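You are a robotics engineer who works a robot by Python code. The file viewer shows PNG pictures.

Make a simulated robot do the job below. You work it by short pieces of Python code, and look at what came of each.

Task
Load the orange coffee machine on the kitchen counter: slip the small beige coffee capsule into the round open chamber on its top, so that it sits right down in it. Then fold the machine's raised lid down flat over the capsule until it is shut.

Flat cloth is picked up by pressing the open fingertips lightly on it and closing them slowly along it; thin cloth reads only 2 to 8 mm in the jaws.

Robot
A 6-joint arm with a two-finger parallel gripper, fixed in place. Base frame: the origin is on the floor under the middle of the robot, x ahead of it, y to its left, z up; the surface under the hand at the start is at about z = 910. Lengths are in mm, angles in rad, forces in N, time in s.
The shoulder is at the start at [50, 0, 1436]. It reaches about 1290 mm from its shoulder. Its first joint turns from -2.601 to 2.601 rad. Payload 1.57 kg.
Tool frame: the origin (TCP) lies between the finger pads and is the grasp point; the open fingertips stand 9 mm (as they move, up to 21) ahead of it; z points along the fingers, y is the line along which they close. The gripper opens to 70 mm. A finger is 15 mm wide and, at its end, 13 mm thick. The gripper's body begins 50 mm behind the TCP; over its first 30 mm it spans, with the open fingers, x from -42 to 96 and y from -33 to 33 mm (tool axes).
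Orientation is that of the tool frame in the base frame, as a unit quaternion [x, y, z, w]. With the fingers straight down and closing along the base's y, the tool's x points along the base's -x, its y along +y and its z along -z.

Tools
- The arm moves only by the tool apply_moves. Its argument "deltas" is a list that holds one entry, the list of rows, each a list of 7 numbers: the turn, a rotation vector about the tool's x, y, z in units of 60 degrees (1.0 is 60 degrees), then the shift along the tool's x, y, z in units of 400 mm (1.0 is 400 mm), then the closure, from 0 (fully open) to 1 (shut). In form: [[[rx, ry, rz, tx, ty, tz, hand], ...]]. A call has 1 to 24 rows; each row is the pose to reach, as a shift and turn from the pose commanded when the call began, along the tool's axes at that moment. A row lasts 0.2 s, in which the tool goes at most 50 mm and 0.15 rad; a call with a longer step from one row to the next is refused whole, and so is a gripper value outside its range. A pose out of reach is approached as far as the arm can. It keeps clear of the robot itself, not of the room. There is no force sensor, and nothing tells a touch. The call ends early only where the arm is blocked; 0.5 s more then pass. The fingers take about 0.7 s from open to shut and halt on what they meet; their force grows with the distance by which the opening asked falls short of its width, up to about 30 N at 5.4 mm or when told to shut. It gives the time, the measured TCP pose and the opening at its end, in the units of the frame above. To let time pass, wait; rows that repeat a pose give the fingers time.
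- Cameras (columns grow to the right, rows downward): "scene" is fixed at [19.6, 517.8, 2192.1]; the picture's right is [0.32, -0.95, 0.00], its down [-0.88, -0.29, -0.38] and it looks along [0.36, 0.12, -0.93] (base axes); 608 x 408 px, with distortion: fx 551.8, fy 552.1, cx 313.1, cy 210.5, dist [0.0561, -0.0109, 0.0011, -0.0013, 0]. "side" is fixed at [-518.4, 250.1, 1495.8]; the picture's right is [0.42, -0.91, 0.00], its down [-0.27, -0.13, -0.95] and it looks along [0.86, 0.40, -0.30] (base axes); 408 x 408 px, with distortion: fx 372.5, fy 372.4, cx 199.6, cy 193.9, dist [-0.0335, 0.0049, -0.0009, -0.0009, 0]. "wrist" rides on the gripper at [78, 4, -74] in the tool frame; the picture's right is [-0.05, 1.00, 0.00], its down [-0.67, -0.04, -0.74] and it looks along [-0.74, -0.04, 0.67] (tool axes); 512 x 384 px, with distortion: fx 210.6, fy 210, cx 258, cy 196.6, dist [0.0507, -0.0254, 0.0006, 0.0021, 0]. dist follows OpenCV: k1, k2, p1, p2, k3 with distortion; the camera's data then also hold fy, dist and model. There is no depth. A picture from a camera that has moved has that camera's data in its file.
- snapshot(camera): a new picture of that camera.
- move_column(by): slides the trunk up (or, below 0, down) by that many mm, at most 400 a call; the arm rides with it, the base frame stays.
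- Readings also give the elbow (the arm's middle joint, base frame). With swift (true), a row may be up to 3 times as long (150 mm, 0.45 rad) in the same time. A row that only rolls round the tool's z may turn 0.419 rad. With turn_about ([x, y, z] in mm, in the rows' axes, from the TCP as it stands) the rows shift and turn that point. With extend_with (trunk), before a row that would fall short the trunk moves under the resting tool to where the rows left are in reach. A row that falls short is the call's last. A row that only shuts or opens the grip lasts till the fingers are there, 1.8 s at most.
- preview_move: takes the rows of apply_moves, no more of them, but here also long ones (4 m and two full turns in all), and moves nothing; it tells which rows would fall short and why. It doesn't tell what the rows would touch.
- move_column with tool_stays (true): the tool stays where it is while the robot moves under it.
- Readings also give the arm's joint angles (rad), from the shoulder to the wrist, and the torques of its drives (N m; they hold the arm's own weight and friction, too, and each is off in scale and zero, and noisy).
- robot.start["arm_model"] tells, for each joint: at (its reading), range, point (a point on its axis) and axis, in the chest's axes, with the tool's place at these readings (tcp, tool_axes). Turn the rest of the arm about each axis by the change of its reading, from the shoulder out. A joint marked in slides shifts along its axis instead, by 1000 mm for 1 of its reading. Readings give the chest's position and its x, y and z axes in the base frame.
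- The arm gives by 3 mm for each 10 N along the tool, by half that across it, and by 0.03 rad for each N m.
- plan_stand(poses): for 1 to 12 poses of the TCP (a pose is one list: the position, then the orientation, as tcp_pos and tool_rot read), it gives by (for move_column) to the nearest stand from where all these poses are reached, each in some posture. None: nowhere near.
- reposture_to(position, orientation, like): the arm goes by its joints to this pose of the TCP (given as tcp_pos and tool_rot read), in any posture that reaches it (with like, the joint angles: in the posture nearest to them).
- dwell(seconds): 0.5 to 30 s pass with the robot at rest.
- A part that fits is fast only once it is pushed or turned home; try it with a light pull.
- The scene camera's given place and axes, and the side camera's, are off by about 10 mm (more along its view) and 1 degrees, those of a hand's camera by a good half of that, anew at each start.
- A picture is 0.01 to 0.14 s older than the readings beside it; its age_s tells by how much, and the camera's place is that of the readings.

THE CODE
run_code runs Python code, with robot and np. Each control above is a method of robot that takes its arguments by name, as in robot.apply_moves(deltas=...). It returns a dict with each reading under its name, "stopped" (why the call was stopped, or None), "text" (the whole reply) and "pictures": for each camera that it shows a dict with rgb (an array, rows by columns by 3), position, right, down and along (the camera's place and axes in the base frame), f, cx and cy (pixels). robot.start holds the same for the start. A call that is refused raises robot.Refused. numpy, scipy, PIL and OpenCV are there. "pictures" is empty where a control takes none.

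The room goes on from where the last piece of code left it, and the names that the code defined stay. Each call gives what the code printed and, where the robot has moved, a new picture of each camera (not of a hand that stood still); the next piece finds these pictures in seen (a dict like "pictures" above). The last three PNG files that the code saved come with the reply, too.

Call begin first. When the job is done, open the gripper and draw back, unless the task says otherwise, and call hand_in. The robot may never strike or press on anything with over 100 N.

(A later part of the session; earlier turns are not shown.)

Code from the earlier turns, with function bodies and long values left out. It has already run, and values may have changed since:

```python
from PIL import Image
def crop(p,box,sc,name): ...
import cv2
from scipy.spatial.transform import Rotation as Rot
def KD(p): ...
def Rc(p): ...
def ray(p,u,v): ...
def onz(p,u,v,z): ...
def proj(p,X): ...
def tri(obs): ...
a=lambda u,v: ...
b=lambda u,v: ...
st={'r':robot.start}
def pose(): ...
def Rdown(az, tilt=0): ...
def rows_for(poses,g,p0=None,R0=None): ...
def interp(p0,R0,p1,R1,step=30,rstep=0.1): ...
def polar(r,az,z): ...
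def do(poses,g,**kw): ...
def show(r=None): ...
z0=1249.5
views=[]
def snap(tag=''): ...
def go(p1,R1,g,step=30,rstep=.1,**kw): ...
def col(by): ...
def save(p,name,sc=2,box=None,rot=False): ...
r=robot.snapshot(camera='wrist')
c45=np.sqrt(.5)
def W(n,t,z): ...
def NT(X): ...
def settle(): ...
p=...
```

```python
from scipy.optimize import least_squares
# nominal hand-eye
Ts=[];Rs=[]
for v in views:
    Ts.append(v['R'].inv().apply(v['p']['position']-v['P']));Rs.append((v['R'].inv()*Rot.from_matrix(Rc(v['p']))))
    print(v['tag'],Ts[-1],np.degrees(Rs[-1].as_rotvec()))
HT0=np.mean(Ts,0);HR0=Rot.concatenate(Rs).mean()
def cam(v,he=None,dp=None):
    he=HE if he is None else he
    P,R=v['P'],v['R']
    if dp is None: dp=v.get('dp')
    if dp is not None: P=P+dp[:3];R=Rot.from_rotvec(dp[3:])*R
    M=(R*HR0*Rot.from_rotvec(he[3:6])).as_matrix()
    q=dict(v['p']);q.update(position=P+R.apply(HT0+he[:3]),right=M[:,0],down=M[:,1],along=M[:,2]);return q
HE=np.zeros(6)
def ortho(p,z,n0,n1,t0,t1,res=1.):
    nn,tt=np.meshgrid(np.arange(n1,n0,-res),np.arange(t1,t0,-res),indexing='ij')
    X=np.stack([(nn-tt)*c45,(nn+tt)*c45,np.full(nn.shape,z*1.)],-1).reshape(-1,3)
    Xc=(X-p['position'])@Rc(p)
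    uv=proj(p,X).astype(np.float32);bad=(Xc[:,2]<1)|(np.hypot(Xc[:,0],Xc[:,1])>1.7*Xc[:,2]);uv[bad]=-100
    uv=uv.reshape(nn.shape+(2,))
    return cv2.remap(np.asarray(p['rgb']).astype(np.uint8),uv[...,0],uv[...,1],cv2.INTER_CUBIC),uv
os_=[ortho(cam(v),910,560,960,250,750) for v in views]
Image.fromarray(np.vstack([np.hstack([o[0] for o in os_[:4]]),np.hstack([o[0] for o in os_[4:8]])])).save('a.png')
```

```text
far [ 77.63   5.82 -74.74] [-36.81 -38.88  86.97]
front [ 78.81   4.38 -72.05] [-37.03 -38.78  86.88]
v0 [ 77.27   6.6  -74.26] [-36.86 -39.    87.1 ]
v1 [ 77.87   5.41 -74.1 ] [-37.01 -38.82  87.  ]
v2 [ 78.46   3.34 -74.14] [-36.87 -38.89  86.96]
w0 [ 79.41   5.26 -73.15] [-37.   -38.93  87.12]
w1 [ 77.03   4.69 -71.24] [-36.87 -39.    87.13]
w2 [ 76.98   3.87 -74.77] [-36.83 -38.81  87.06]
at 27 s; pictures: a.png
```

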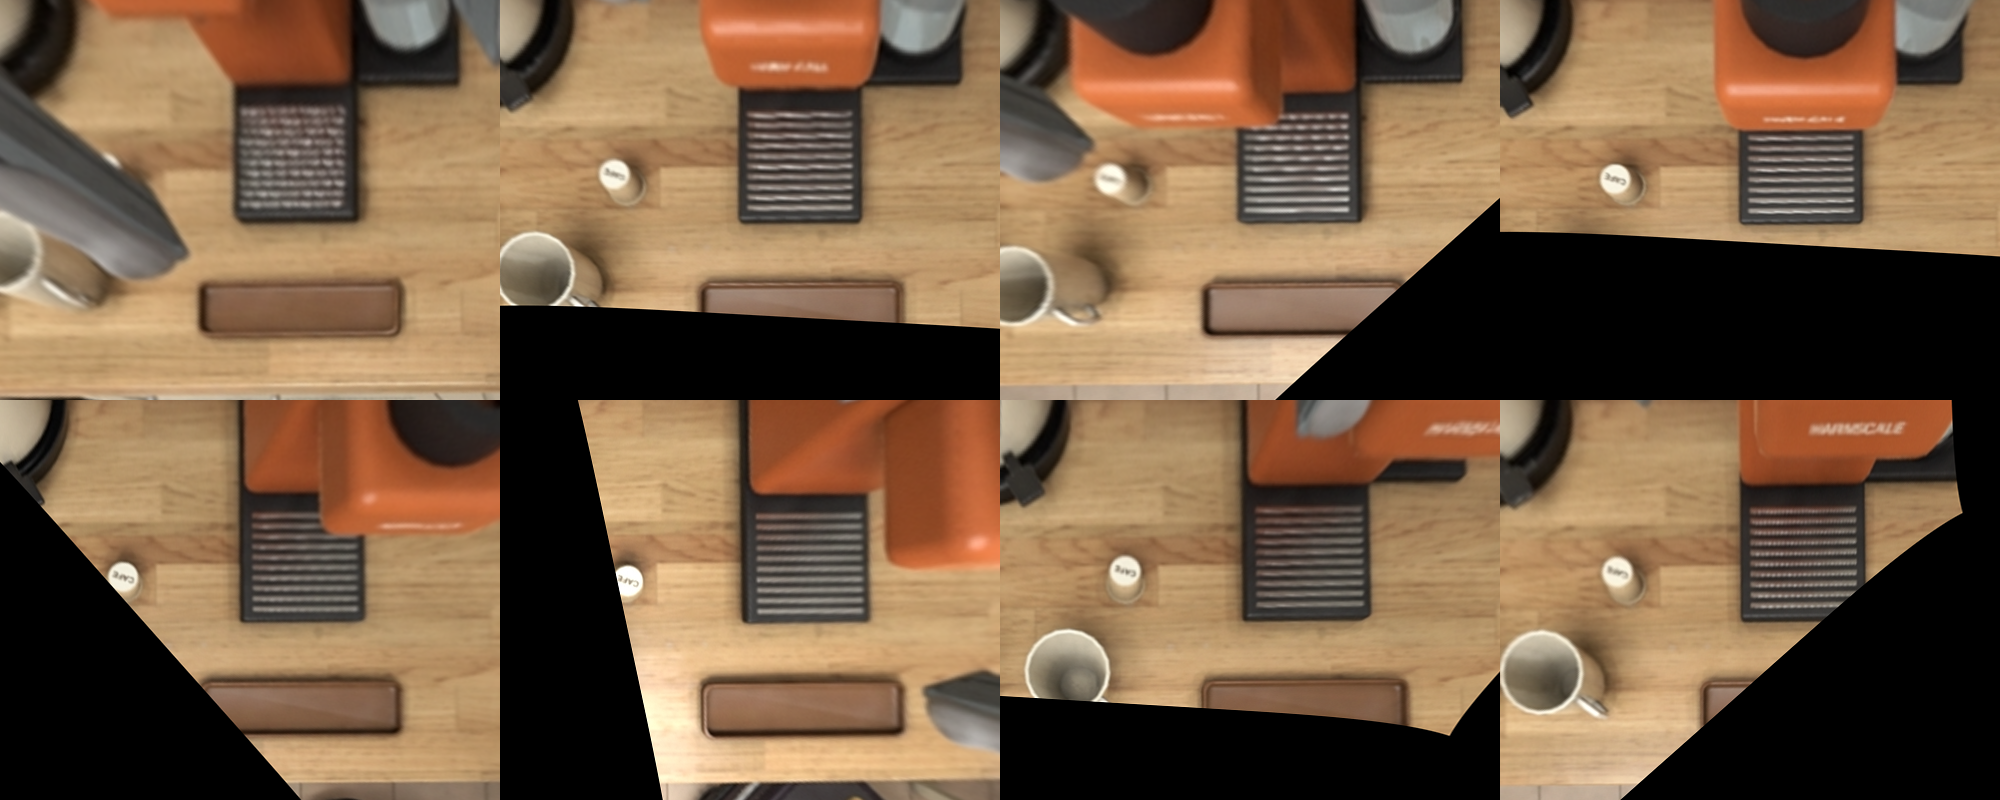

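```python
# average the two pose sources
def fuse(v):
    Rm=Rot.from_matrix(Rc(v['p']))*HR0.inv();Pm=v['p']['position']-Rm.apply(HT0)
    v.setdefault('P_raw',v['P']);v.setdefault('R_raw',v['R'])
    v['Pc'],v['Rcam']=Pm,Rm
    v['P']=(v['P_raw']+Pm)/2;v['R']=Rot.concatenate([v['R_raw'],Rm]).mean()
for v in views: fuse(v);print(v['tag'],NT(v['P_raw']),NT(v['Pc']))
def hp(im):
    g=cv2.cvtColor(im,cv2.COLOR_RGB2GRAY).astype(np.float32);g=np.log(g+10)
    return cv2.GaussianBlur(g,(0,0),1.5)-cv2.GaussianBlur(g,(0,0),8)
def woodmask(im):
    h=cv2.cvtColor(cv2.GaussianBlur(im,(0,0),1),cv2.COLOR_RGB2HSV)
    return ((h[...,0]>=10)&(h[...,0]<=22)&(h[...,1]>65)&(h[...,1]<165)&(h[...,2]>110))
def tracks(vs,z=910,hw=20,sr=7):
    O=[ortho(cam(v),z,580,1100,200,850) for v in vs];H=[hp(o[0]) for o in O];M=[woodmask(o[0]) for o in O]
    out=[]
    for i in range(hw+sr,H[0].shape[0]-hw-sr,20):
        for j in range(hw+sr,H[0].shape[1]-hw-sr,20):
            ok=[k for k in range(len(vs)) if M[k][i-hw-4:i+hw+5,j-hw-4:j+hw+5].mean()>.985]
            if len(ok)<3: continue
            sc=[np.linalg.norm(O[k][1][i+1,j]-O[k][1][i,j])*np.linalg.norm(O[k][1][i,j+1]-O[k][1][i,j]) for k in ok]
            ref=ok[int(np.argmax(sc))];T=H[ref][i-hw:i+hw+1,j-hw:j+hw+1]
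            gy,gx=np.gradient(T);ev=np.linalg.eigvalsh([[np.mean(gx*gx),np.mean(gx*gy)],[np.mean(gx*gy),np.mean(gy*gy)]])
            if ev[0]<0.12*ev[1]: continue
            tr={ref:O[ref][1][i,j]}
            for k in ok:
                if k==ref: continue
                C=cv2.matchTemplate(H[k][i-hw-sr:i+hw+sr+1,j-hw-sr:j+hw+sr+1],T,cv2.TM_CCOEFF_NORMED)
                a_,b_=np.unravel_index(C.argmax(),C.shape)
                if C.max()<.8 or min(a_,b_)==0 or max(a_,b_)==2*sr: continue
                da=.5*(C[a_-1,b_]-C[a_+1,b_])/(C[a_-1,b_]-2*C[a_,b_]+C[a_+1,b_]);db=.5*(C[a_,b_-1]-C[a_,b_+1])/(C[a_,b_-1]-2*C[a_,b_]+C[a_,b_+1])
                yy,xx=i+a_+da-sr,j+b_+db-sr
                tr[k]=np.array([cv2.getRectSubPix(np.ascontiguousarray(O[k][1][...,c]),(1,1),(float(xx),float(yy)))[0,0] for c in (0,1)])
            if len(tr)>=3: out.append(tr)
    return out
TR=tracks(views);print(len(TR),[sum(k in t for t in TR) for k in range(len(views))])
h=lambda d:{k:np.array(v)/2-.5 for k,v in d.items()}
FP={'cap':h({1:(733,190),2:(676,312),3:(748,92),4:(618,26),6:(534,219),7:(495,263)}),
 'lidTL':h({1:(608,567),2:(527,563),3:(594,519),4:(623,536),6:(289,701)}),
 'lidTR':h({2:(439,544),3:(468,521),6:(168,699)}),
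 'lidBL':h({1:(595,455),3:(580,393),4:(591,418),6:(319,545),7:(119,470)}),
 'lidBR':h({1:(506,456),2:(463,429),3:(472,395),6:(219,547)}),
 'sw':h({2:(425,466),4:(639,456),5:(801,494)}),
 'trayL':h({1:(605,144),2:(642,215),3:(597,33),4:(474,120),5:(458,198),6:(376,163),7:(401,105)}),
 'trayR':h({1:(469,153),2:(559,123),3:(435,45),4:(401,226),5:(446,321),6:(217,175)})}
def bundle(vs,TR,FP):
    nv=len(vs);names=list(FP)
    def res(x):
        he=x[:6];z=x[6];dps=x[7:7+6*nv].reshape(nv,6);Xs=x[7+6*nv:].reshape(-1,3)
        cs=[cam(v,he,d) for v,d in zip(vs,dps)];R_=[he[:3]/5,he[3:]/.01,(dps[:,:3]/.7).ravel(),(dps[:,3:]/.002).ravel(),[(z-910)/5]]
        G=np.full((len(TR),nv,2),np.nan)
        for k,c in enumerate(cs):
            idx,d=UD[k]
            if len(idx): D=d@Rc(c).T;G[idx,k]=(c['position']+D*((z-c['position'][2])/D[:,2])[:,None])[:,:2]
        E=G-np.nanmean(G,1)[:,None];R_.append(E[MK].ravel()/.8)
        for n,X in zip(names,Xs):
            for k,uv in FP[n].items(): R_.append((proj(cs[k],X)[0]-uv)/.7)
        return np.concatenate(R_)
    UD=[];MK=np.array([[k in t for k in range(nv)] for t in TR])
    for k,v in enumerate(vs):
        idx=np.where(MK[:,k])[0];K,D=KD(v['p'])
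        if len(idx)==0: UD.append((idx,None));continue
        x=cv2.undistortPointsIter(np.array([TR[i][k] for i in idx],float)[:,None],K,D,None,None,(3,100,1e-9))[:,0];UD.append((idx,np.c_[x,np.ones(len(x))]))
    X0=[tri([(cam(vs[k]),*uv) for k,uv in FP[n].items()])[0] for n in names]
    x0=np.r_[np.zeros(6),910,np.zeros(6*nv),np.ravel(X0)]
    sol=least_squares(res,x0,loss='soft_l1',x_scale='jac');x=sol.x
    C=np.linalg.inv(sol.jac.T@sol.jac);sd=np.sqrt(np.diag(C))
    print('he',x[:3],np.degrees(x[3:6]),'sd',sd[:3],np.degrees(sd[3:6]),'z',x[6],sd[6],'rms',np.sqrt(np.mean(sol.fun**2)))
    for v,d in zip(vs,x[7:7+6*nv].reshape(nv,6)): v['dp']=d;print(v['tag'],d[:3],np.degrees(d[3:]))
    return x[:6],x[6],dict(zip(names,x[7+6*nv:].reshape(-1,3)))
HE,ZC,PTS=bundle(views,TR,FP)
for n,X in PTS.items(): print(n,X,NT(X),[np.round(np.linalg.norm(proj(cam(views[k]),X)[0]-uv),1) for k,uv in FP[n].items()])
```

```text
far [ 548.64  275.42 1249.1 ] [ 548.39  276.28 1250.2 ]
front [ 681.01  435.37 1250.4 ] [ 680.18  435.16 1248.93]
v0 [ 731.71  337.86 1249.  ] [ 731.17  339.37 1249.75]
v1 [ 753.99  451.35 1249.9 ] [ 754.09  452.03 1250.47]
v2 [ 741.19  560.17 1249.1 ] [ 739.69  559.44 1249.66]
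w0 [ 770.39  584.99 1180.  ] [ 770.33  586.42 1179.69]
w1 [ 699.68  615.82 1180.2 ] [ 700.62  615.33 1177.93]
w2 [ 678.47  560.52 1178.2 ] [ 679.78  560.35 1179.28]
121 [33, 88, 24, 75, 71, 60, 108, 70]
he [ 1.61 -0.53  0.36] [-0.74 -0.09  0.41] sd [0.89 0.83 3.61] [0.08 0.14 0.14] z 910.6004640779787 3.616110492179073 rms 0.4745433508488252
far [ 0.03 -0.07 -0.16] [-0.02 -0.01 -0.04]
front [0.15 0.09 0.32] [ 0.07 -0.04  0.12]
v0 [-0.36  0.06 -0.01] [ 0.    0.06 -0.05]
v1 [ 0.13  0.12 -0.46] [-0.05  0.    0.05]
v2 [-0.27 -0.   -0.06] [-0.01  0.01  0.07]
w0 [ 0.17 -0.16 -0.86] [ 0.07 -0.03 -0.08]
w1 [-0.51  0.07  0.38] [-0.02 -0.06 -0.02]
w2 [ 0.76 -0.11  0.75] [-0.01 -0.02 -0.03]
cap [109.34 992.02 936.84] [778.78 624.15 936.84] [np.float64(0.5), np.float64(0.3), np.float64(0.3), np.float64(0.1), np.float64(0.2), np.float64(0.5)]
lidTL [ 284.21  969.12 1226.21] [ 886.24  484.31 1226.21] [np.float64(0.7), np.float64(3.7), np.float64(0.1), np.float64(0.8), np.float64(0.6)]
lidTR [ 333.16  922.49 1225.23] [ 887.88  416.72 1225.23] [np.float64(0.5), np.float64(1.0), np.float64(0.3)]
lidBL [ 275.04  959.31 1149.38] [ 872.82  483.85 1149.38] [np.float64(0.4), np.float64(0.5), np.float64(1.4), np.float64(2.2), np.float64(1.3)]
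lidBR [ 323.51  912.55 1148.1 ] [ 874.03  416.52 1148.1 ] [np.float64(1.1), np.float64(0.7), np.float64(0.5), np.float64(0.5)]
sw [ 379.75 1016.88 1115.08] [ 987.56  450.52 1115.08] [np.float64(0.7), np.float64(0.7), np.float64(0.9)]
trayL [162.42 883.24 919.2 ] [739.39 509.7  919.2 ] [np.float64(0.3), np.float64(0.4), np.float64(0.4), np.float64(0.9), np.float64(0.1), np.float64(0.5), np.float64(1.0)]
trayR [245.   799.62 923.69] [738.66 392.17 923.69] [np.float64(0.7), np.float64(0.3), np.float64(0.2), np.float64(1.2), np.float64(1.0), np.float64(0.2)]
at 27 s; pictures: none, as the robot has not moved
```

```python
def circ(c,r,n=72):
    a=np.linspace(0,2*np.pi,n);return np.array(c)+np.c_[r*np.cos(a),r*np.sin(a),0*a]
def tile(p,X,hw,size=500,curves=(),gamma=1.,rot=False):
    u,v=proj(p,X)[0] if len(X)==3 else X
    sc=size/(2*hw);M=np.array([[sc,0,size/2-sc*u],[0,sc,size/2-sc*v]])
    im=cv2.warpAffine(np.asarray(p['rgb']).astype(np.uint8),M,(size,size),flags=cv2.INTER_CUBIC)
    im=(255*(im/255.)**gamma).astype(np.uint8)
    cols=[(0,255,0),(255,0,0),(0,200,255),(255,255,0),(255,0,255),(255,255,255)]
    for i,c in enumerate(curves):
        q=proj(p,c)*sc+M[:,2]
        for w in q: 
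            if np.all(np.abs(w)<5000): cv2.circle(im,(int(round(w[0])),int(round(w[1]))),1,cols[i%6],-1)
    return im
def sheet(ts,name,nc=3):
    ts=list(ts)
    while len(ts)%nc: ts.append(np.zeros_like(ts[0]))
    Image.fromarray(np.vstack([np.hstack(ts[i:i+nc]) for i in range(0,len(ts),nc)])).save(name)
X,r_=tri([(cam(views[k]),*uv) for k,uv in h({1:(550,411),2:(543,407),3:(523,325),4:(505,402),5:(566,502)}).items()]);print(NT(X),r_)
CH=X
sheet([tile(cam(views[k]),X,45,gamma=.55,curves=[circ(X,21),circ(X,32)]) for k in [1,2,3,4,5,6]],'a.png')
cp=PTS['cap']
sheet([tile(cam(views[k]),cp-[0,0,13],22,curves=[circ(cp,14,24),circ([cp[0],cp[1],911],18.5,24)]) for k in [1,2,3,4,6,7]],'b.png')
```

```text
[ 827.67  450.51 1139.08] [1.7, 1.2, 1.4, 0.4, 0.7]
at 27 s; pictures: a.png, b.png
```

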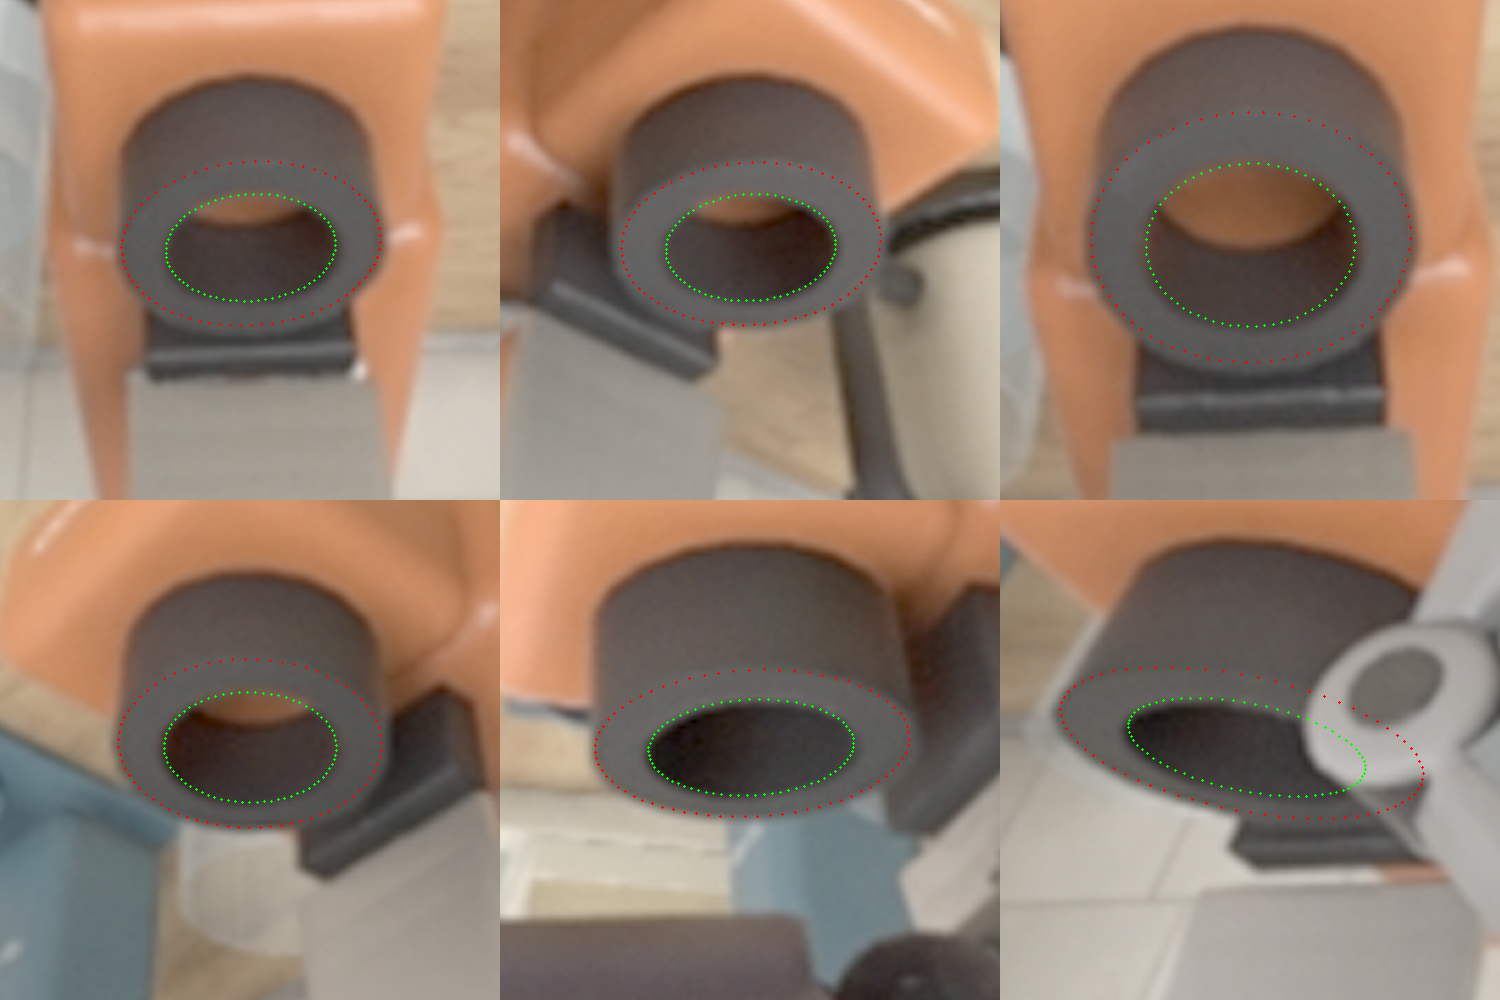

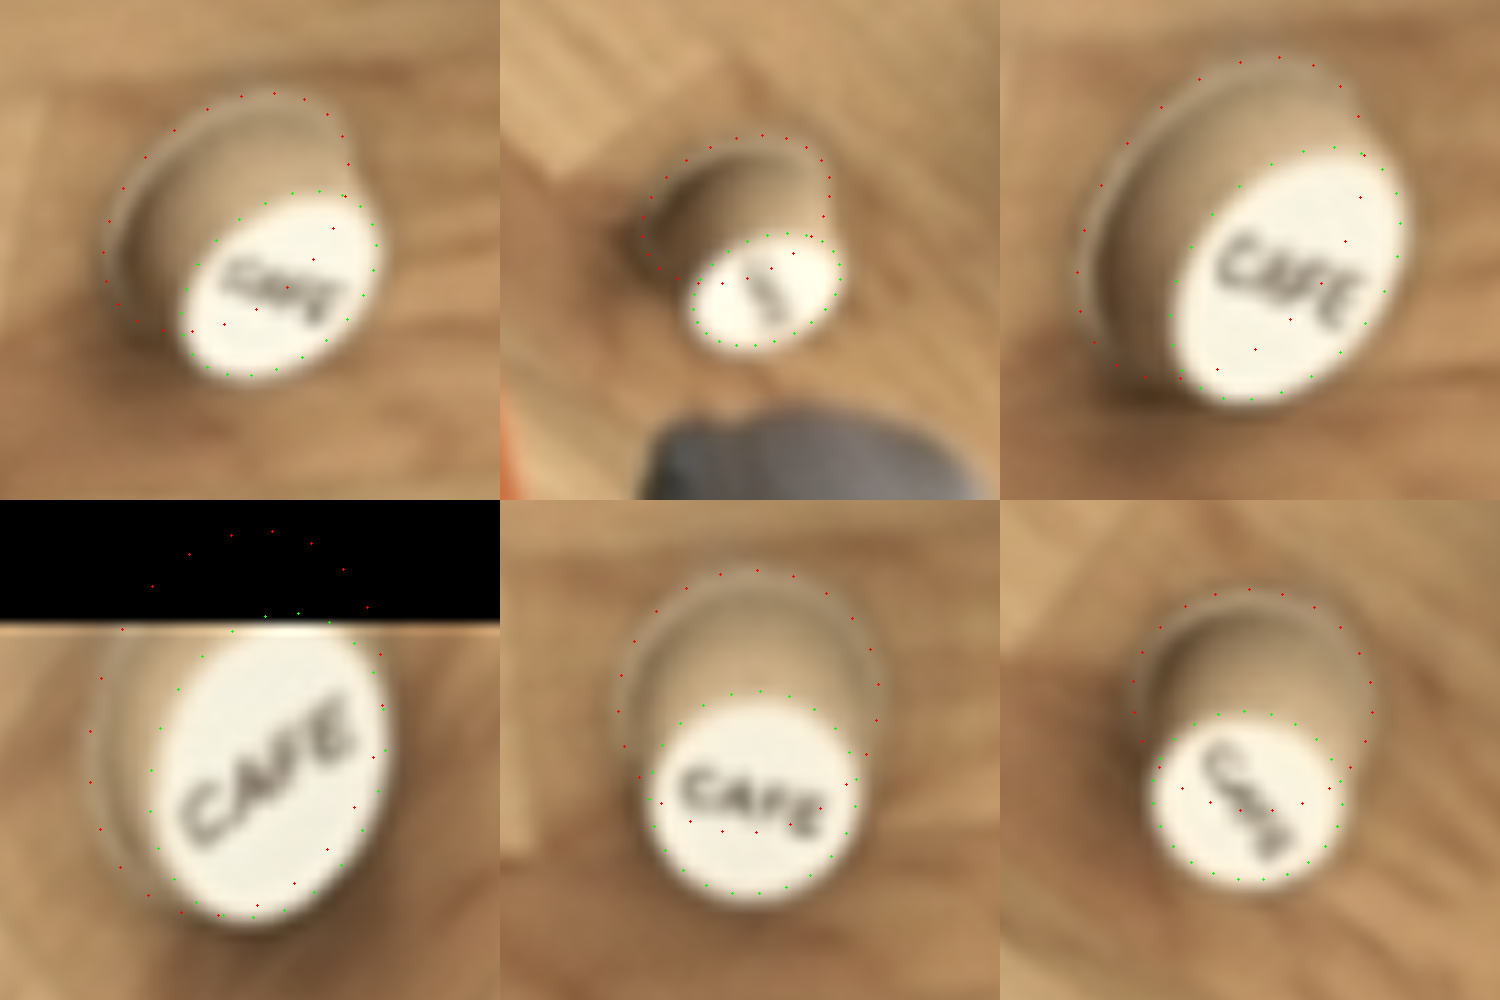

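```python
def grip(g,n=1):
    P,R=pose();r=robot.apply_moves(deltas=[[[0,0,0,0,0,0,float(g)]]*n]);st['r']=r;return r
cp=PTS['cap']
go([cp[0],cp[1],1179.5],Rdown(75),0);settle();show()
fv=[]
for g in [0,.57,1]:
    grip(g);settle();print(g,st['r']['grip_width']);p=snap(f'g{g}');fuse(views[-1]);fv.append(views[-1])
    save(p,f'g{len(fv)}.png',4,(116,100,406,310))
```

```text
{'time': 29.1, 'tcp_pos': [110.1, 992.9, 1180.6], 'tool_rot': [-0.609, 0.793, -0.002, -0.004], 'grip_width': 69.4, 'joint angles': [-1.51, 0.0, 0.248, 0.267, 0.002, -1.578, 0.199], 'joint torques': [-0.52, -0.01, 0.4, 0.4, 0.03, -0.01, 0.0], 'chest position': [-0.6, 0.0, 1367.4], 'stopped': None}
0 69.4
0.57 29.5
1 0.0
at 33 s; pictures: scene, wrist, side, g1.png, g2.png, g3.png
```

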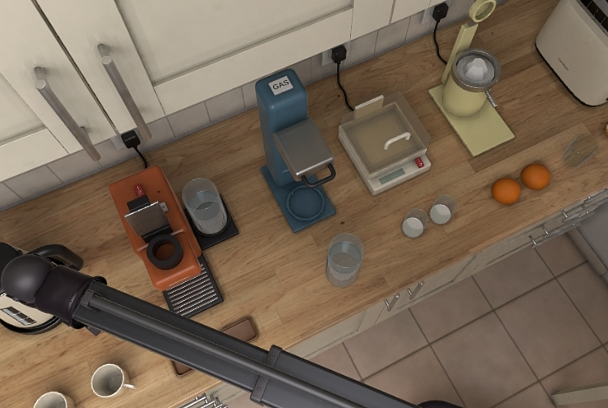

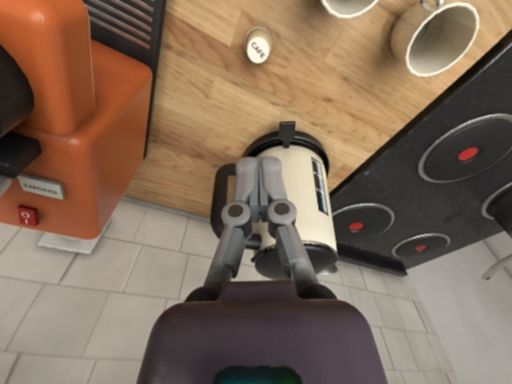

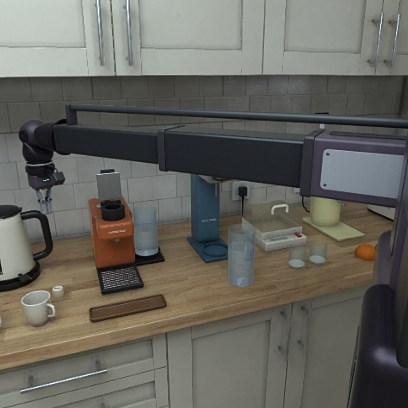

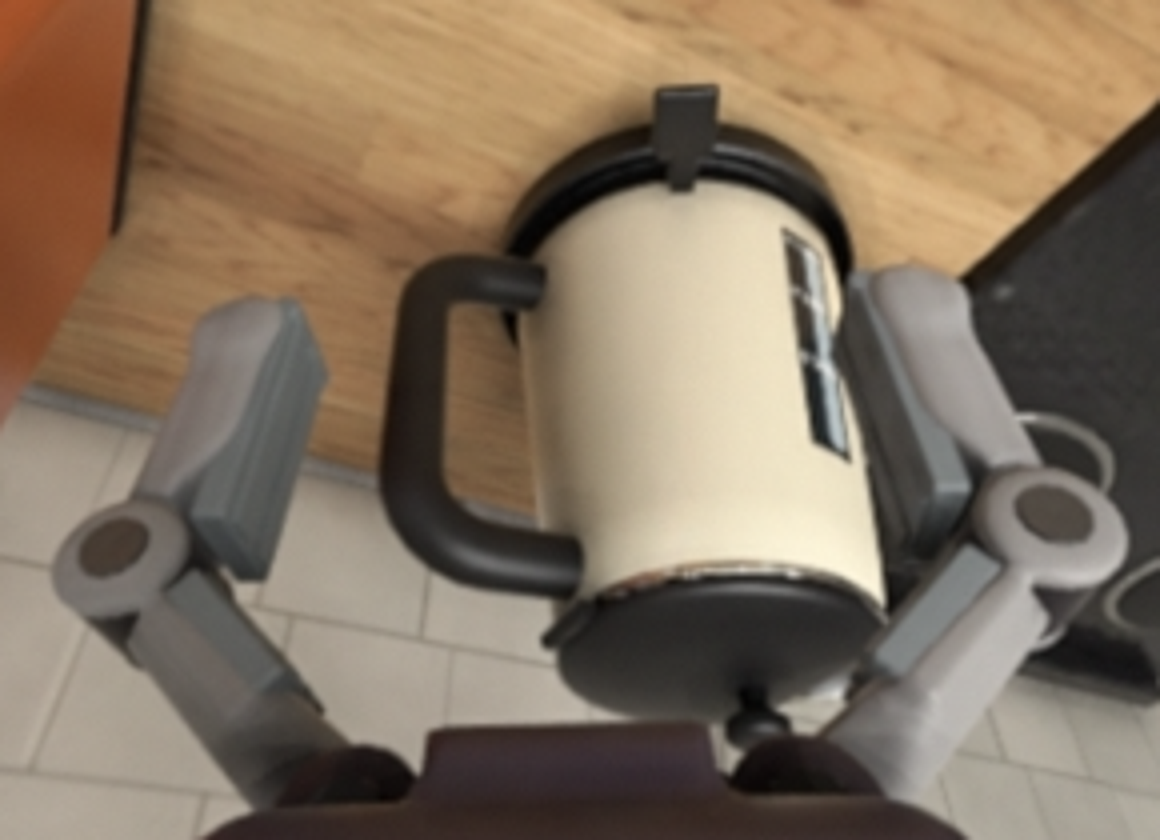

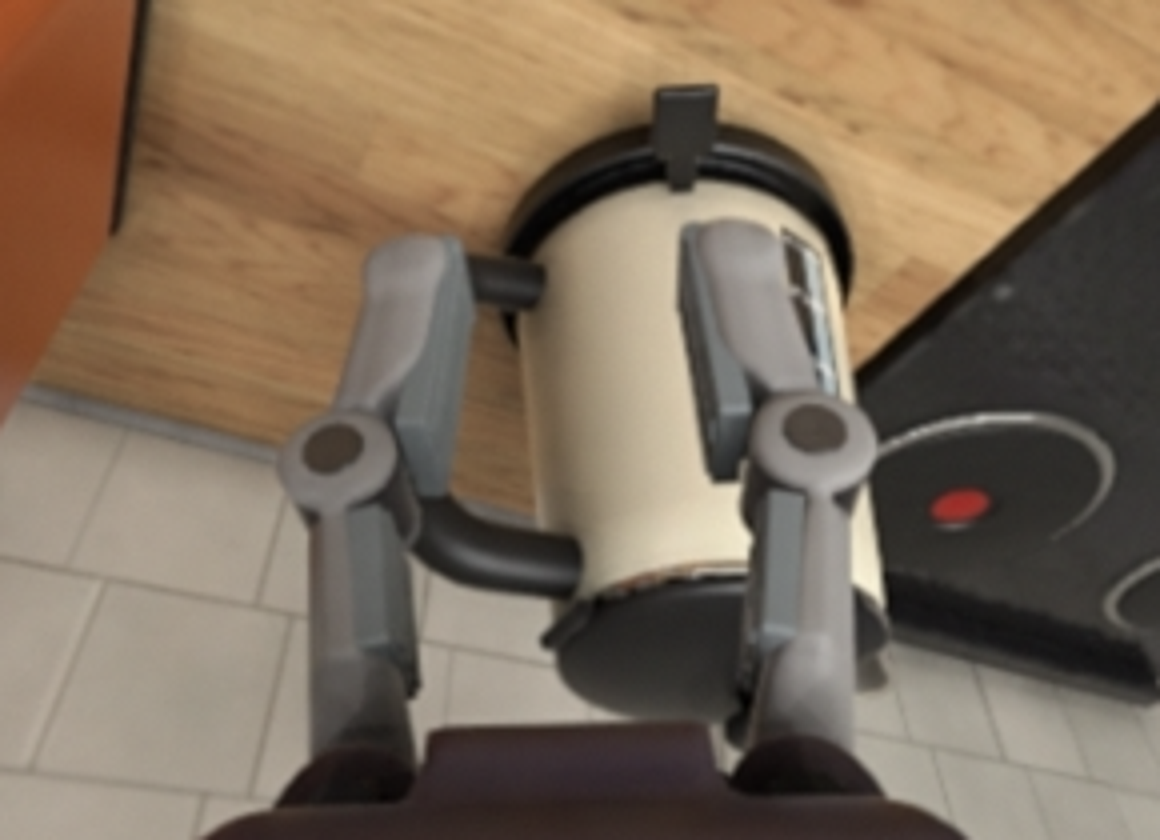

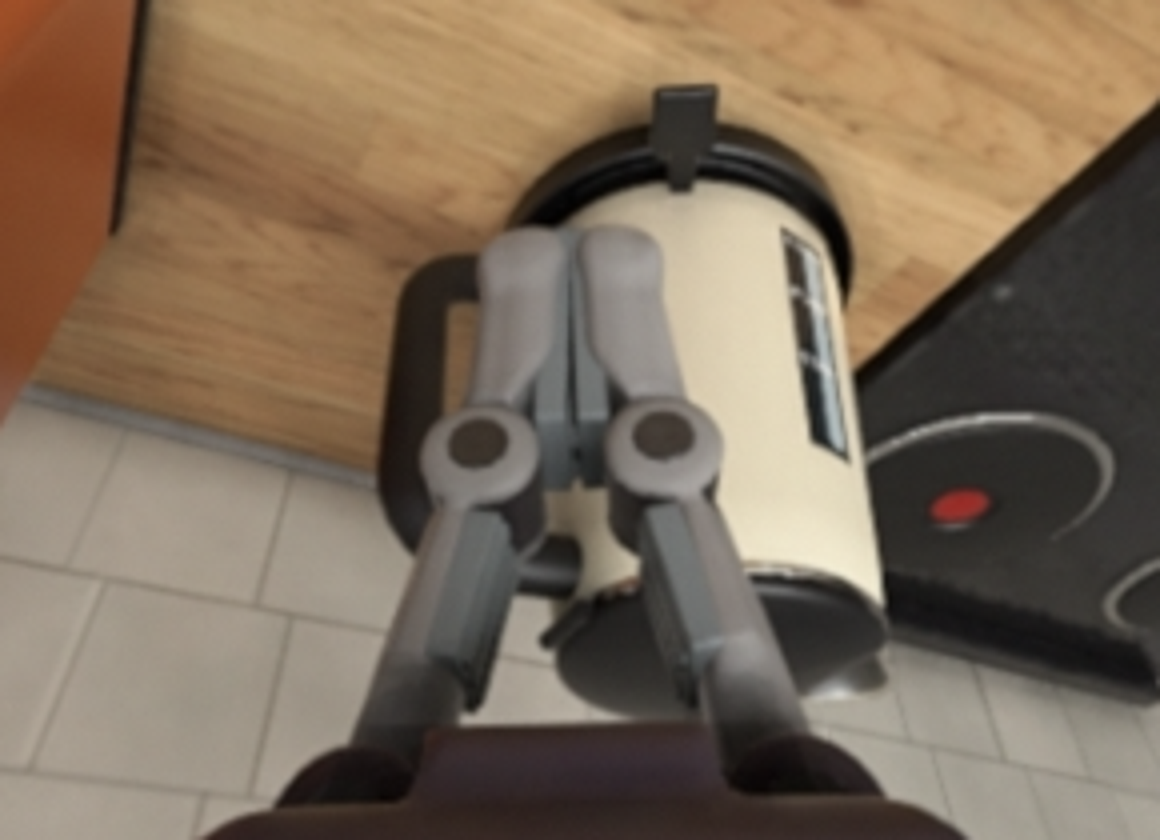

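```python
def toolcam(p,he=None):
    return cam(dict(p=p,P=np.zeros(3),R=Rot.identity()),he)
tc=toolcam(fv[0]['p'])
def onx(p,u,v,x):
    o,d=ray(p,u,v);return o+d*(x-o[0])/d[0]
q=lambda u,v:(116+u/4-.5,100+v/4-.5)
for nm,uv,x in [('open L near',(295,298),6.5),('open R near',(850,273),6.5),('open L far',(328,372),-6.5),('open R far',(833,345),-6.5),('30 L',(458,237),6.5),('30 R',(683,227),6.5),('30 L far',(476,315),-6.5),('shut',(571,230),6.5),
   ('pivL',(112,547),9),('pivR',(1055,513),9),('pivL30',(331,447),9),('pivR30',(817,429),9),('pivL0',(478,442),9),('pivR0',(665,437),9),('padL top',(222,518),6.5),('padR top',(935,487),6.5)]:
    print(nm,onx(tc,*q(*uv),x))
sheet([tile(cam(views[k]),CH-[0,0,10],45,gamma=.55,curves=[circ(CH,21),circ(CH,33),circ(CH-[0,0,28],21),circ(CH-[0,0,28],33)]) for k in [1,2,3,4,5,6]],'a.png')
```

```text
open L near [  6.5  -35.45   8.24]
open R near [ 6.5  35.77  7.89]
open L far [ -6.5  -34.51   6.91]
open R far [-6.5  35.91  7.78]
30 L [  6.5  -15.    19.22]
30 R [ 6.5  15.89 18.88]
30 L far [ -6.5  -14.25  17.15]
shut [ 6.5   0.63 19.51]
pivL [  9.   -44.7  -29.76]
pivR [  9.    45.72 -29.66]
pivL30 [  9.   -25.13 -18.5 ]
pivR30 [  9.    26.15 -18.7 ]
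pivL0 [  9.    -9.33 -18.65]
pivR0 [  9.    10.44 -18.98]
padL top [  6.5  -35.97 -25.29]
padR top [  6.5   36.96 -24.69]
at 33 s; pictures: a.png
```

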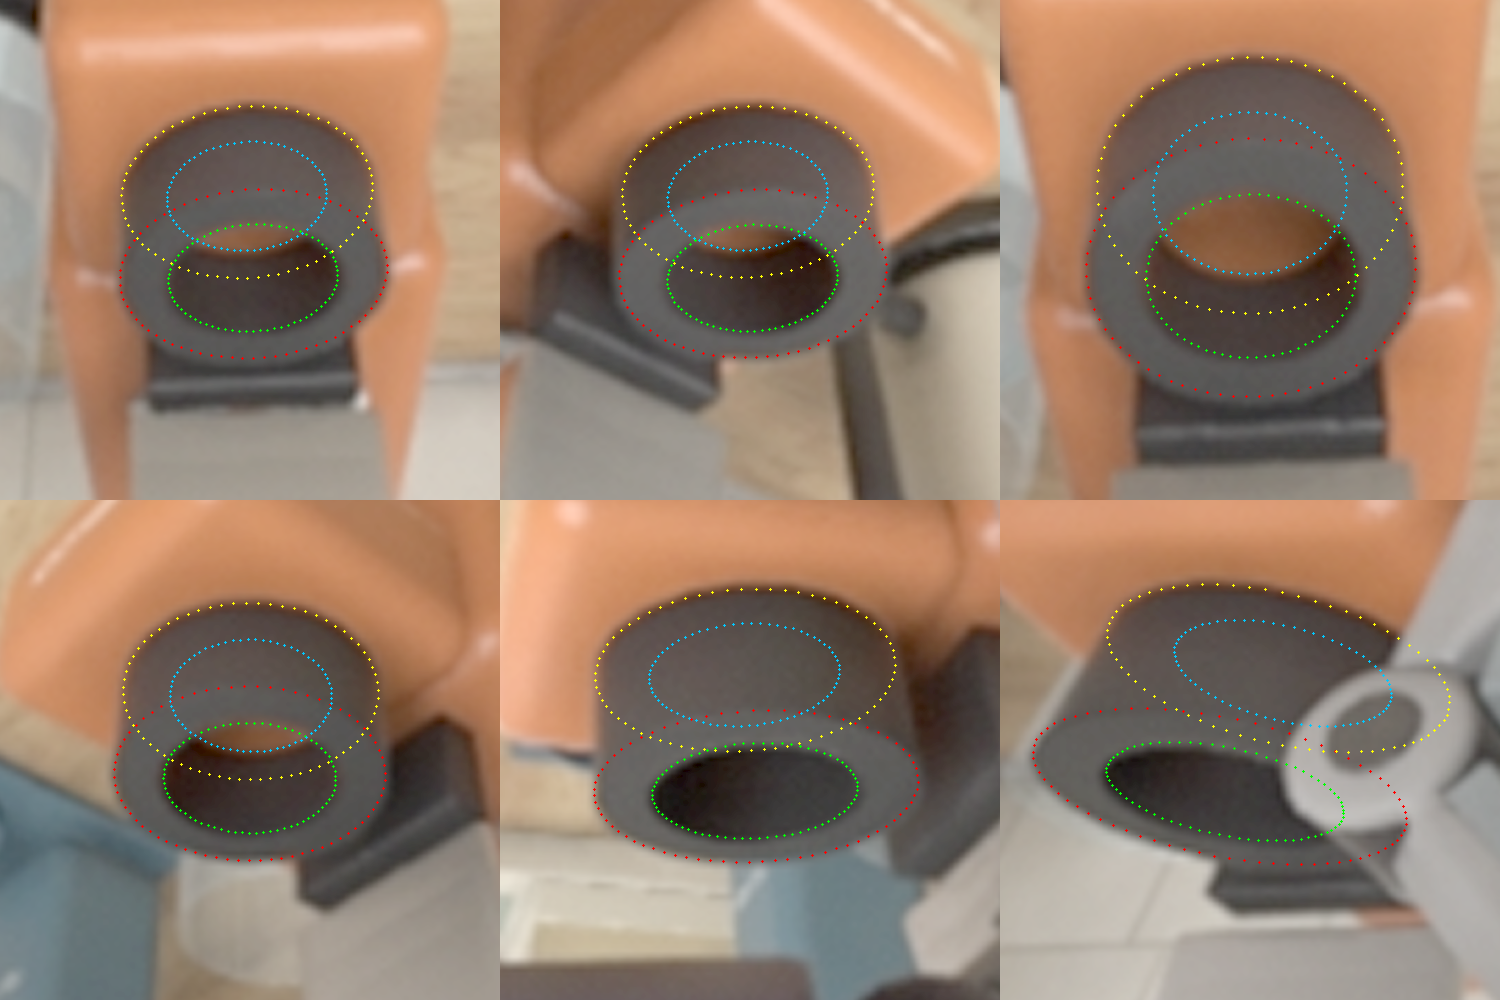

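```python
grip(.28)
col(-190);settle();show()
p=snap('pre');fuse(views[-1]);v=views[-1]
sheet([tile(cam(v),cp-[0,0,13],45,800,curves=[circ(cp,14,36),circ([cp[0],cp[1],911],18.5,36)])],'a.png',1)
print(cp, v['P'])
```

```text
{'time': 36.9, 'tcp_pos': [111.3, 993.7, 990.4], 'tool_rot': [-0.609, 0.793, -0.003, -0.003], 'grip_width': 50.6, 'joint angles': [-1.51, 0.0, 0.25, 0.267, 0.002, -1.58, 0.199], 'joint torques': [0.03, 0.0, -0.07, -0.21, 0.0, -0.03, 0.0], 'chest position': [0.3, -0.3, 1175.8], 'stopped': None}
[109.34 992.02 936.84] [110.97 993.23 989.78]
at 37 s; pictures: scene, wrist, side, a.png
```

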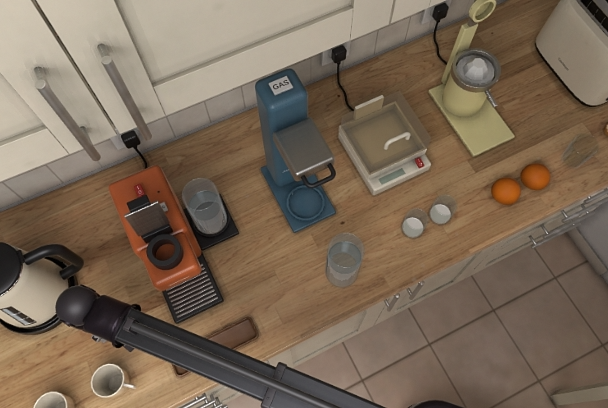

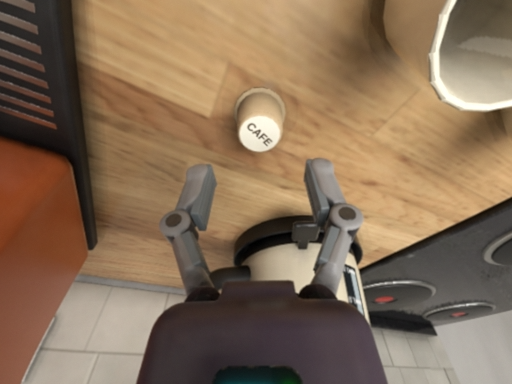

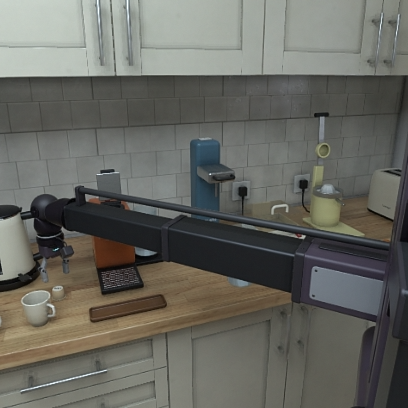

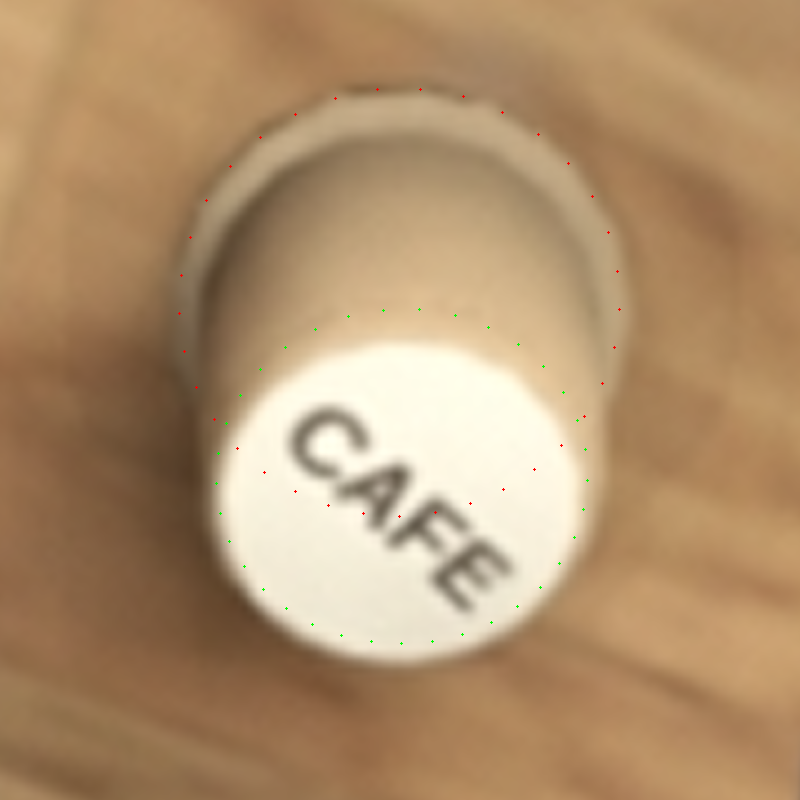

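```python
def white_edge(p,X,rad=20):
    im=np.asarray(p['rgb']).astype(np.uint8);u,v=proj(p,X)[0];rp=np.abs(proj(p,circ(X,rad))-[u,v]).max()
    sc=8;hw=int(rp)+2;M=np.array([[sc,0,sc*(hw-u)],[0,sc,sc*(hw-v)]])
    t=cv2.warpAffine(im,M,(2*hw*sc,2*hw*sc),flags=cv2.INTER_CUBIC)[...,2].astype(float)
    hi=np.percentile(t,93);lo=np.percentile(t,35);m=(t>(lo+.6*(hi-lo))).astype(np.uint8)
    cs,_=cv2.findContours(m,cv2.RETR_EXTERNAL,cv2.CHAIN_APPROX_NONE);c=max(cs,key=cv2.contourArea)[:,0].astype(float)
    return ((c-M[:,2])/sc)[::10]
def backz(p,uv,z):
    K,D=KD(p);x=cv2.undistortPointsIter(np.array(uv,float)[:,None],K,D,None,None,(3,100,1e-9))[:,0];d=np.c_[x,np.ones(len(x))]@Rc(p).T
    return p['position']+d*((z-p['position'][2])/d[:,2])[:,None]
def fitcirc(obs,x0):
    def res(x): return np.concatenate([np.linalg.norm(backz(c,e,x[2])[:,:2]-x[:2],axis=1)-x[3] for c,e in obs])
    s=least_squares(res,x0,loss='soft_l1',f_scale=.5);return s.x,np.sqrt(np.mean(s.fun**2))
obs=[(cam(views[k]),white_edge(cam(views[k]),cp)) for k in [1,3,6,7,8,9,10,11]]
x,e=fitcirc(obs,np.r_[cp,14]);print(x,e)
for c,ed in obs:
    B=backz(c,ed,x[2]);s_=least_squares(lambda y:np.linalg.norm(B[:,:2]-y[:2],axis=1)-y[2],[x[0],x[1],14]);print(s_.x)
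```

```text
[109.48 992.28 938.21  13.57] 0.3390431134385952
[109.11 991.95  13.51]
[109.1  991.99  13.63]
[108.97 992.09  13.66]
[108.99 991.99  13.59]
[109.71 992.28  13.59]
[109.97 992.35  13.59]
[109.64 992.29  13.54]
[109.56 992.74  13.5 ]
at 37 s; pictures: none, as the robot has not moved
```

```python
CAP=x[:3].copy()
def shift(d,g,n=1,rep=0):
    P,R=pose();dl=R.inv().apply(d)/400
    rows=[[0,0,0]+list(map(float,dl*k/n))+[float(g)] for k in range(1,n+1)];rows+= [rows[-1]]*rep
    r=robot.apply_moves(deltas=[rows]);st['r']=r
    if r['stopped']: print('STOPPED',r['stopped'])
    return r
shift([-1.4,-.9,0],.28,1,1);show()
col(-43.5);settle();show()
p=snap('pre2');fuse(views[-1]);v=views[-1];print(v['P'])
c=cam(v);ed=white_edge(c,CAP,16);B=backz(c,ed,CAP[2]);s_=least_squares(lambda y:np.linalg.norm(B[:,:2]-y[:2],axis=1)-y[2],[CAP[0],CAP[1],14]);print(s_.x, v['R'].inv().apply(np.r_[s_.x[:2],CAP[2]]-v['P']))
sheet([tile(c,CAP-[0,0,5],90,900,curves=[circ(CAP,13.6,36),circ([CAP[0],CAP[1],911],18.5,36)])],'a.png',1)
```

```text
{'time': 37.6, 'tcp_pos': [109.2, 992.7, 989.3], 'tool_rot': [-0.609, 0.793, -0.003, -0.003], 'grip_width': 50.6, 'joint angles': [-1.511, 0.0, 0.248, 0.267, 0.002, -1.58, 0.201], 'joint torques': [0.31, 0.01, -0.21, -0.25, 0.01, -0.04, 0.0], 'chest position': [0.3, -0.4, 1176.0], 'stopped': None}
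{'time': 39.3, 'tcp_pos': [109.3, 992.4, 946.4], 'tool_rot': [-0.609, 0.793, -0.003, -0.003], 'grip_width': 50.6, 'joint angles': [-1.51, 0.0, 0.248, 0.267, 0.002, -1.58, 0.201], 'joint torques': [-0.09, 0.0, -0.15, -0.1, 0.0, -0.03, 0.0], 'chest position': [0.1, -0.4, 1131.7], 'stopped': None}
[109.14 992.3  946.48]
[108.97 993.11  13.46] [-0.81  0.38  8.26]
at 39 s; pictures: scene, wrist, side, a.png
```

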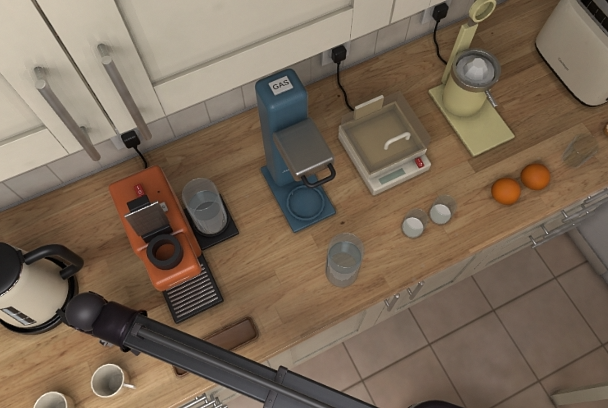

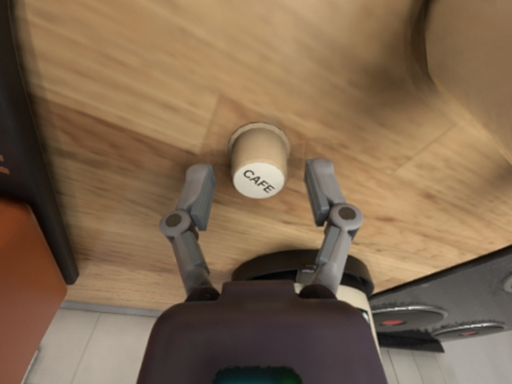

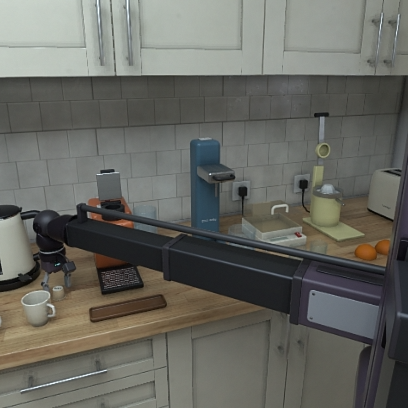

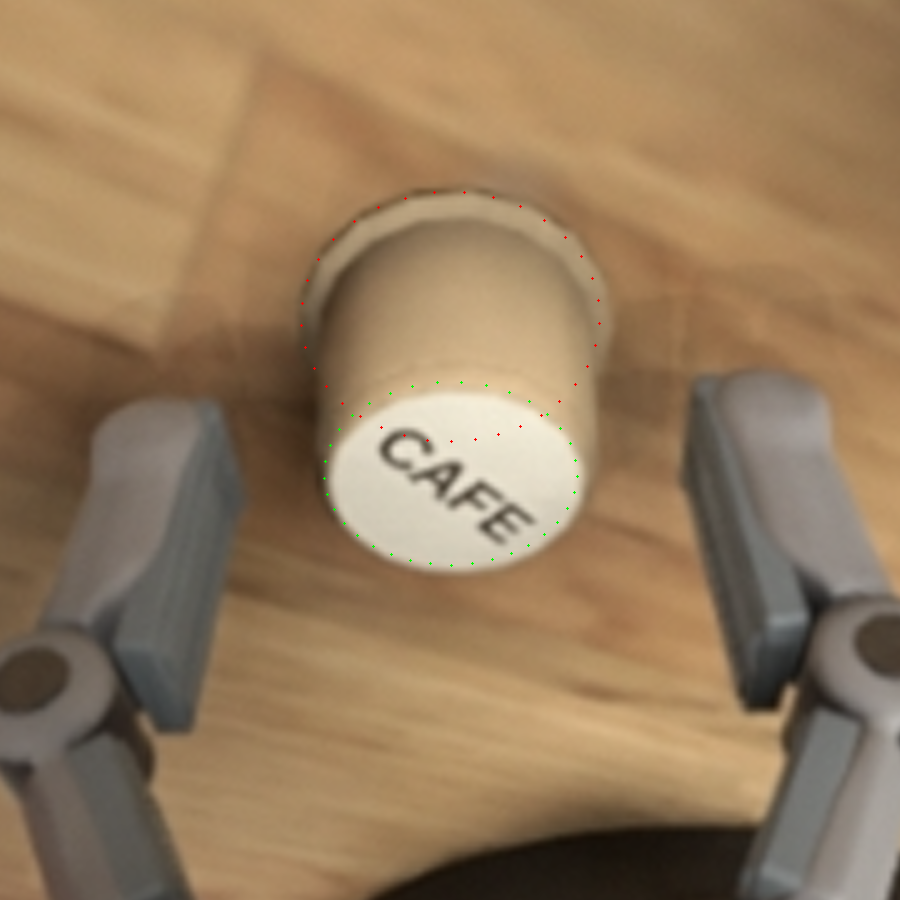

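```python
G=0.61
r=robot.apply_moves(deltas=[[[0,0,0,0,0,0,g] for g in [.36,.44,.5,.56,G,G,G]]]);st['r']=r;settle();show()
p=snap('grasp');fuse(views[-1]);vg=views[-1]
col(30);settle();show()
p=snap('lift');fuse(views[-1]);vl=views[-1]
def intool(p,z=8.2):
    c=toolcam(p);return c
ts=[]
for v in (vg,vl):
    c=toolcam(v['p']);ed=white_edge(c,np.array([0,0,8.]),16)
    B=backz(c,ed,8.2);s_=least_squares(lambda y:np.linalg.norm(B[:,:2]-y[:2],axis=1)-y[2],[0,0,14],loss='soft_l1',f_scale=.3);print(s_.x)
    ts.append(tile(c,np.array([0,0,15.]),65,750,curves=[circ([0,0,8.2],13.6,36),circ([0,0,35.5],18.5,36)]))
sheet(ts,'a.png',2)
```

```text
{'time': 41.7, 'tcp_pos': [109.0, 992.0, 946.6], 'tool_rot': [-0.609, 0.793, -0.003, -0.003], 'grip_width': 32.2, 'joint angles': [-1.511, 0.0, 0.248, 0.267, 0.0, -1.58, 0.201], 'joint torques': [-0.03, 0.0, 0.04, -0.08, 0.0, -0.04, 0.0], 'chest position': [0.2, -0.4, 1131.8], 'stopped': None}
{'time': 43.2, 'tcp_pos': [109.1, 993.6, 976.4], 'tool_rot': [-0.61, 0.792, -0.003, -0.003], 'grip_width': 32.2, 'joint angles': [-1.511, 0.0, 0.248, 0.267, 0.0, -1.58, 0.201], 'joint torques': [0.22, -0.04, 0.1, 0.12, 0.0, -0.04, 0.0], 'chest position': [-0.6, 1.1, 1162.1], 'stopped': None}
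[ 1.59 -0.5  12.26]
[3.91 2.47 9.15]
at 43 s; pictures: scene, wrist, side, a.png
```

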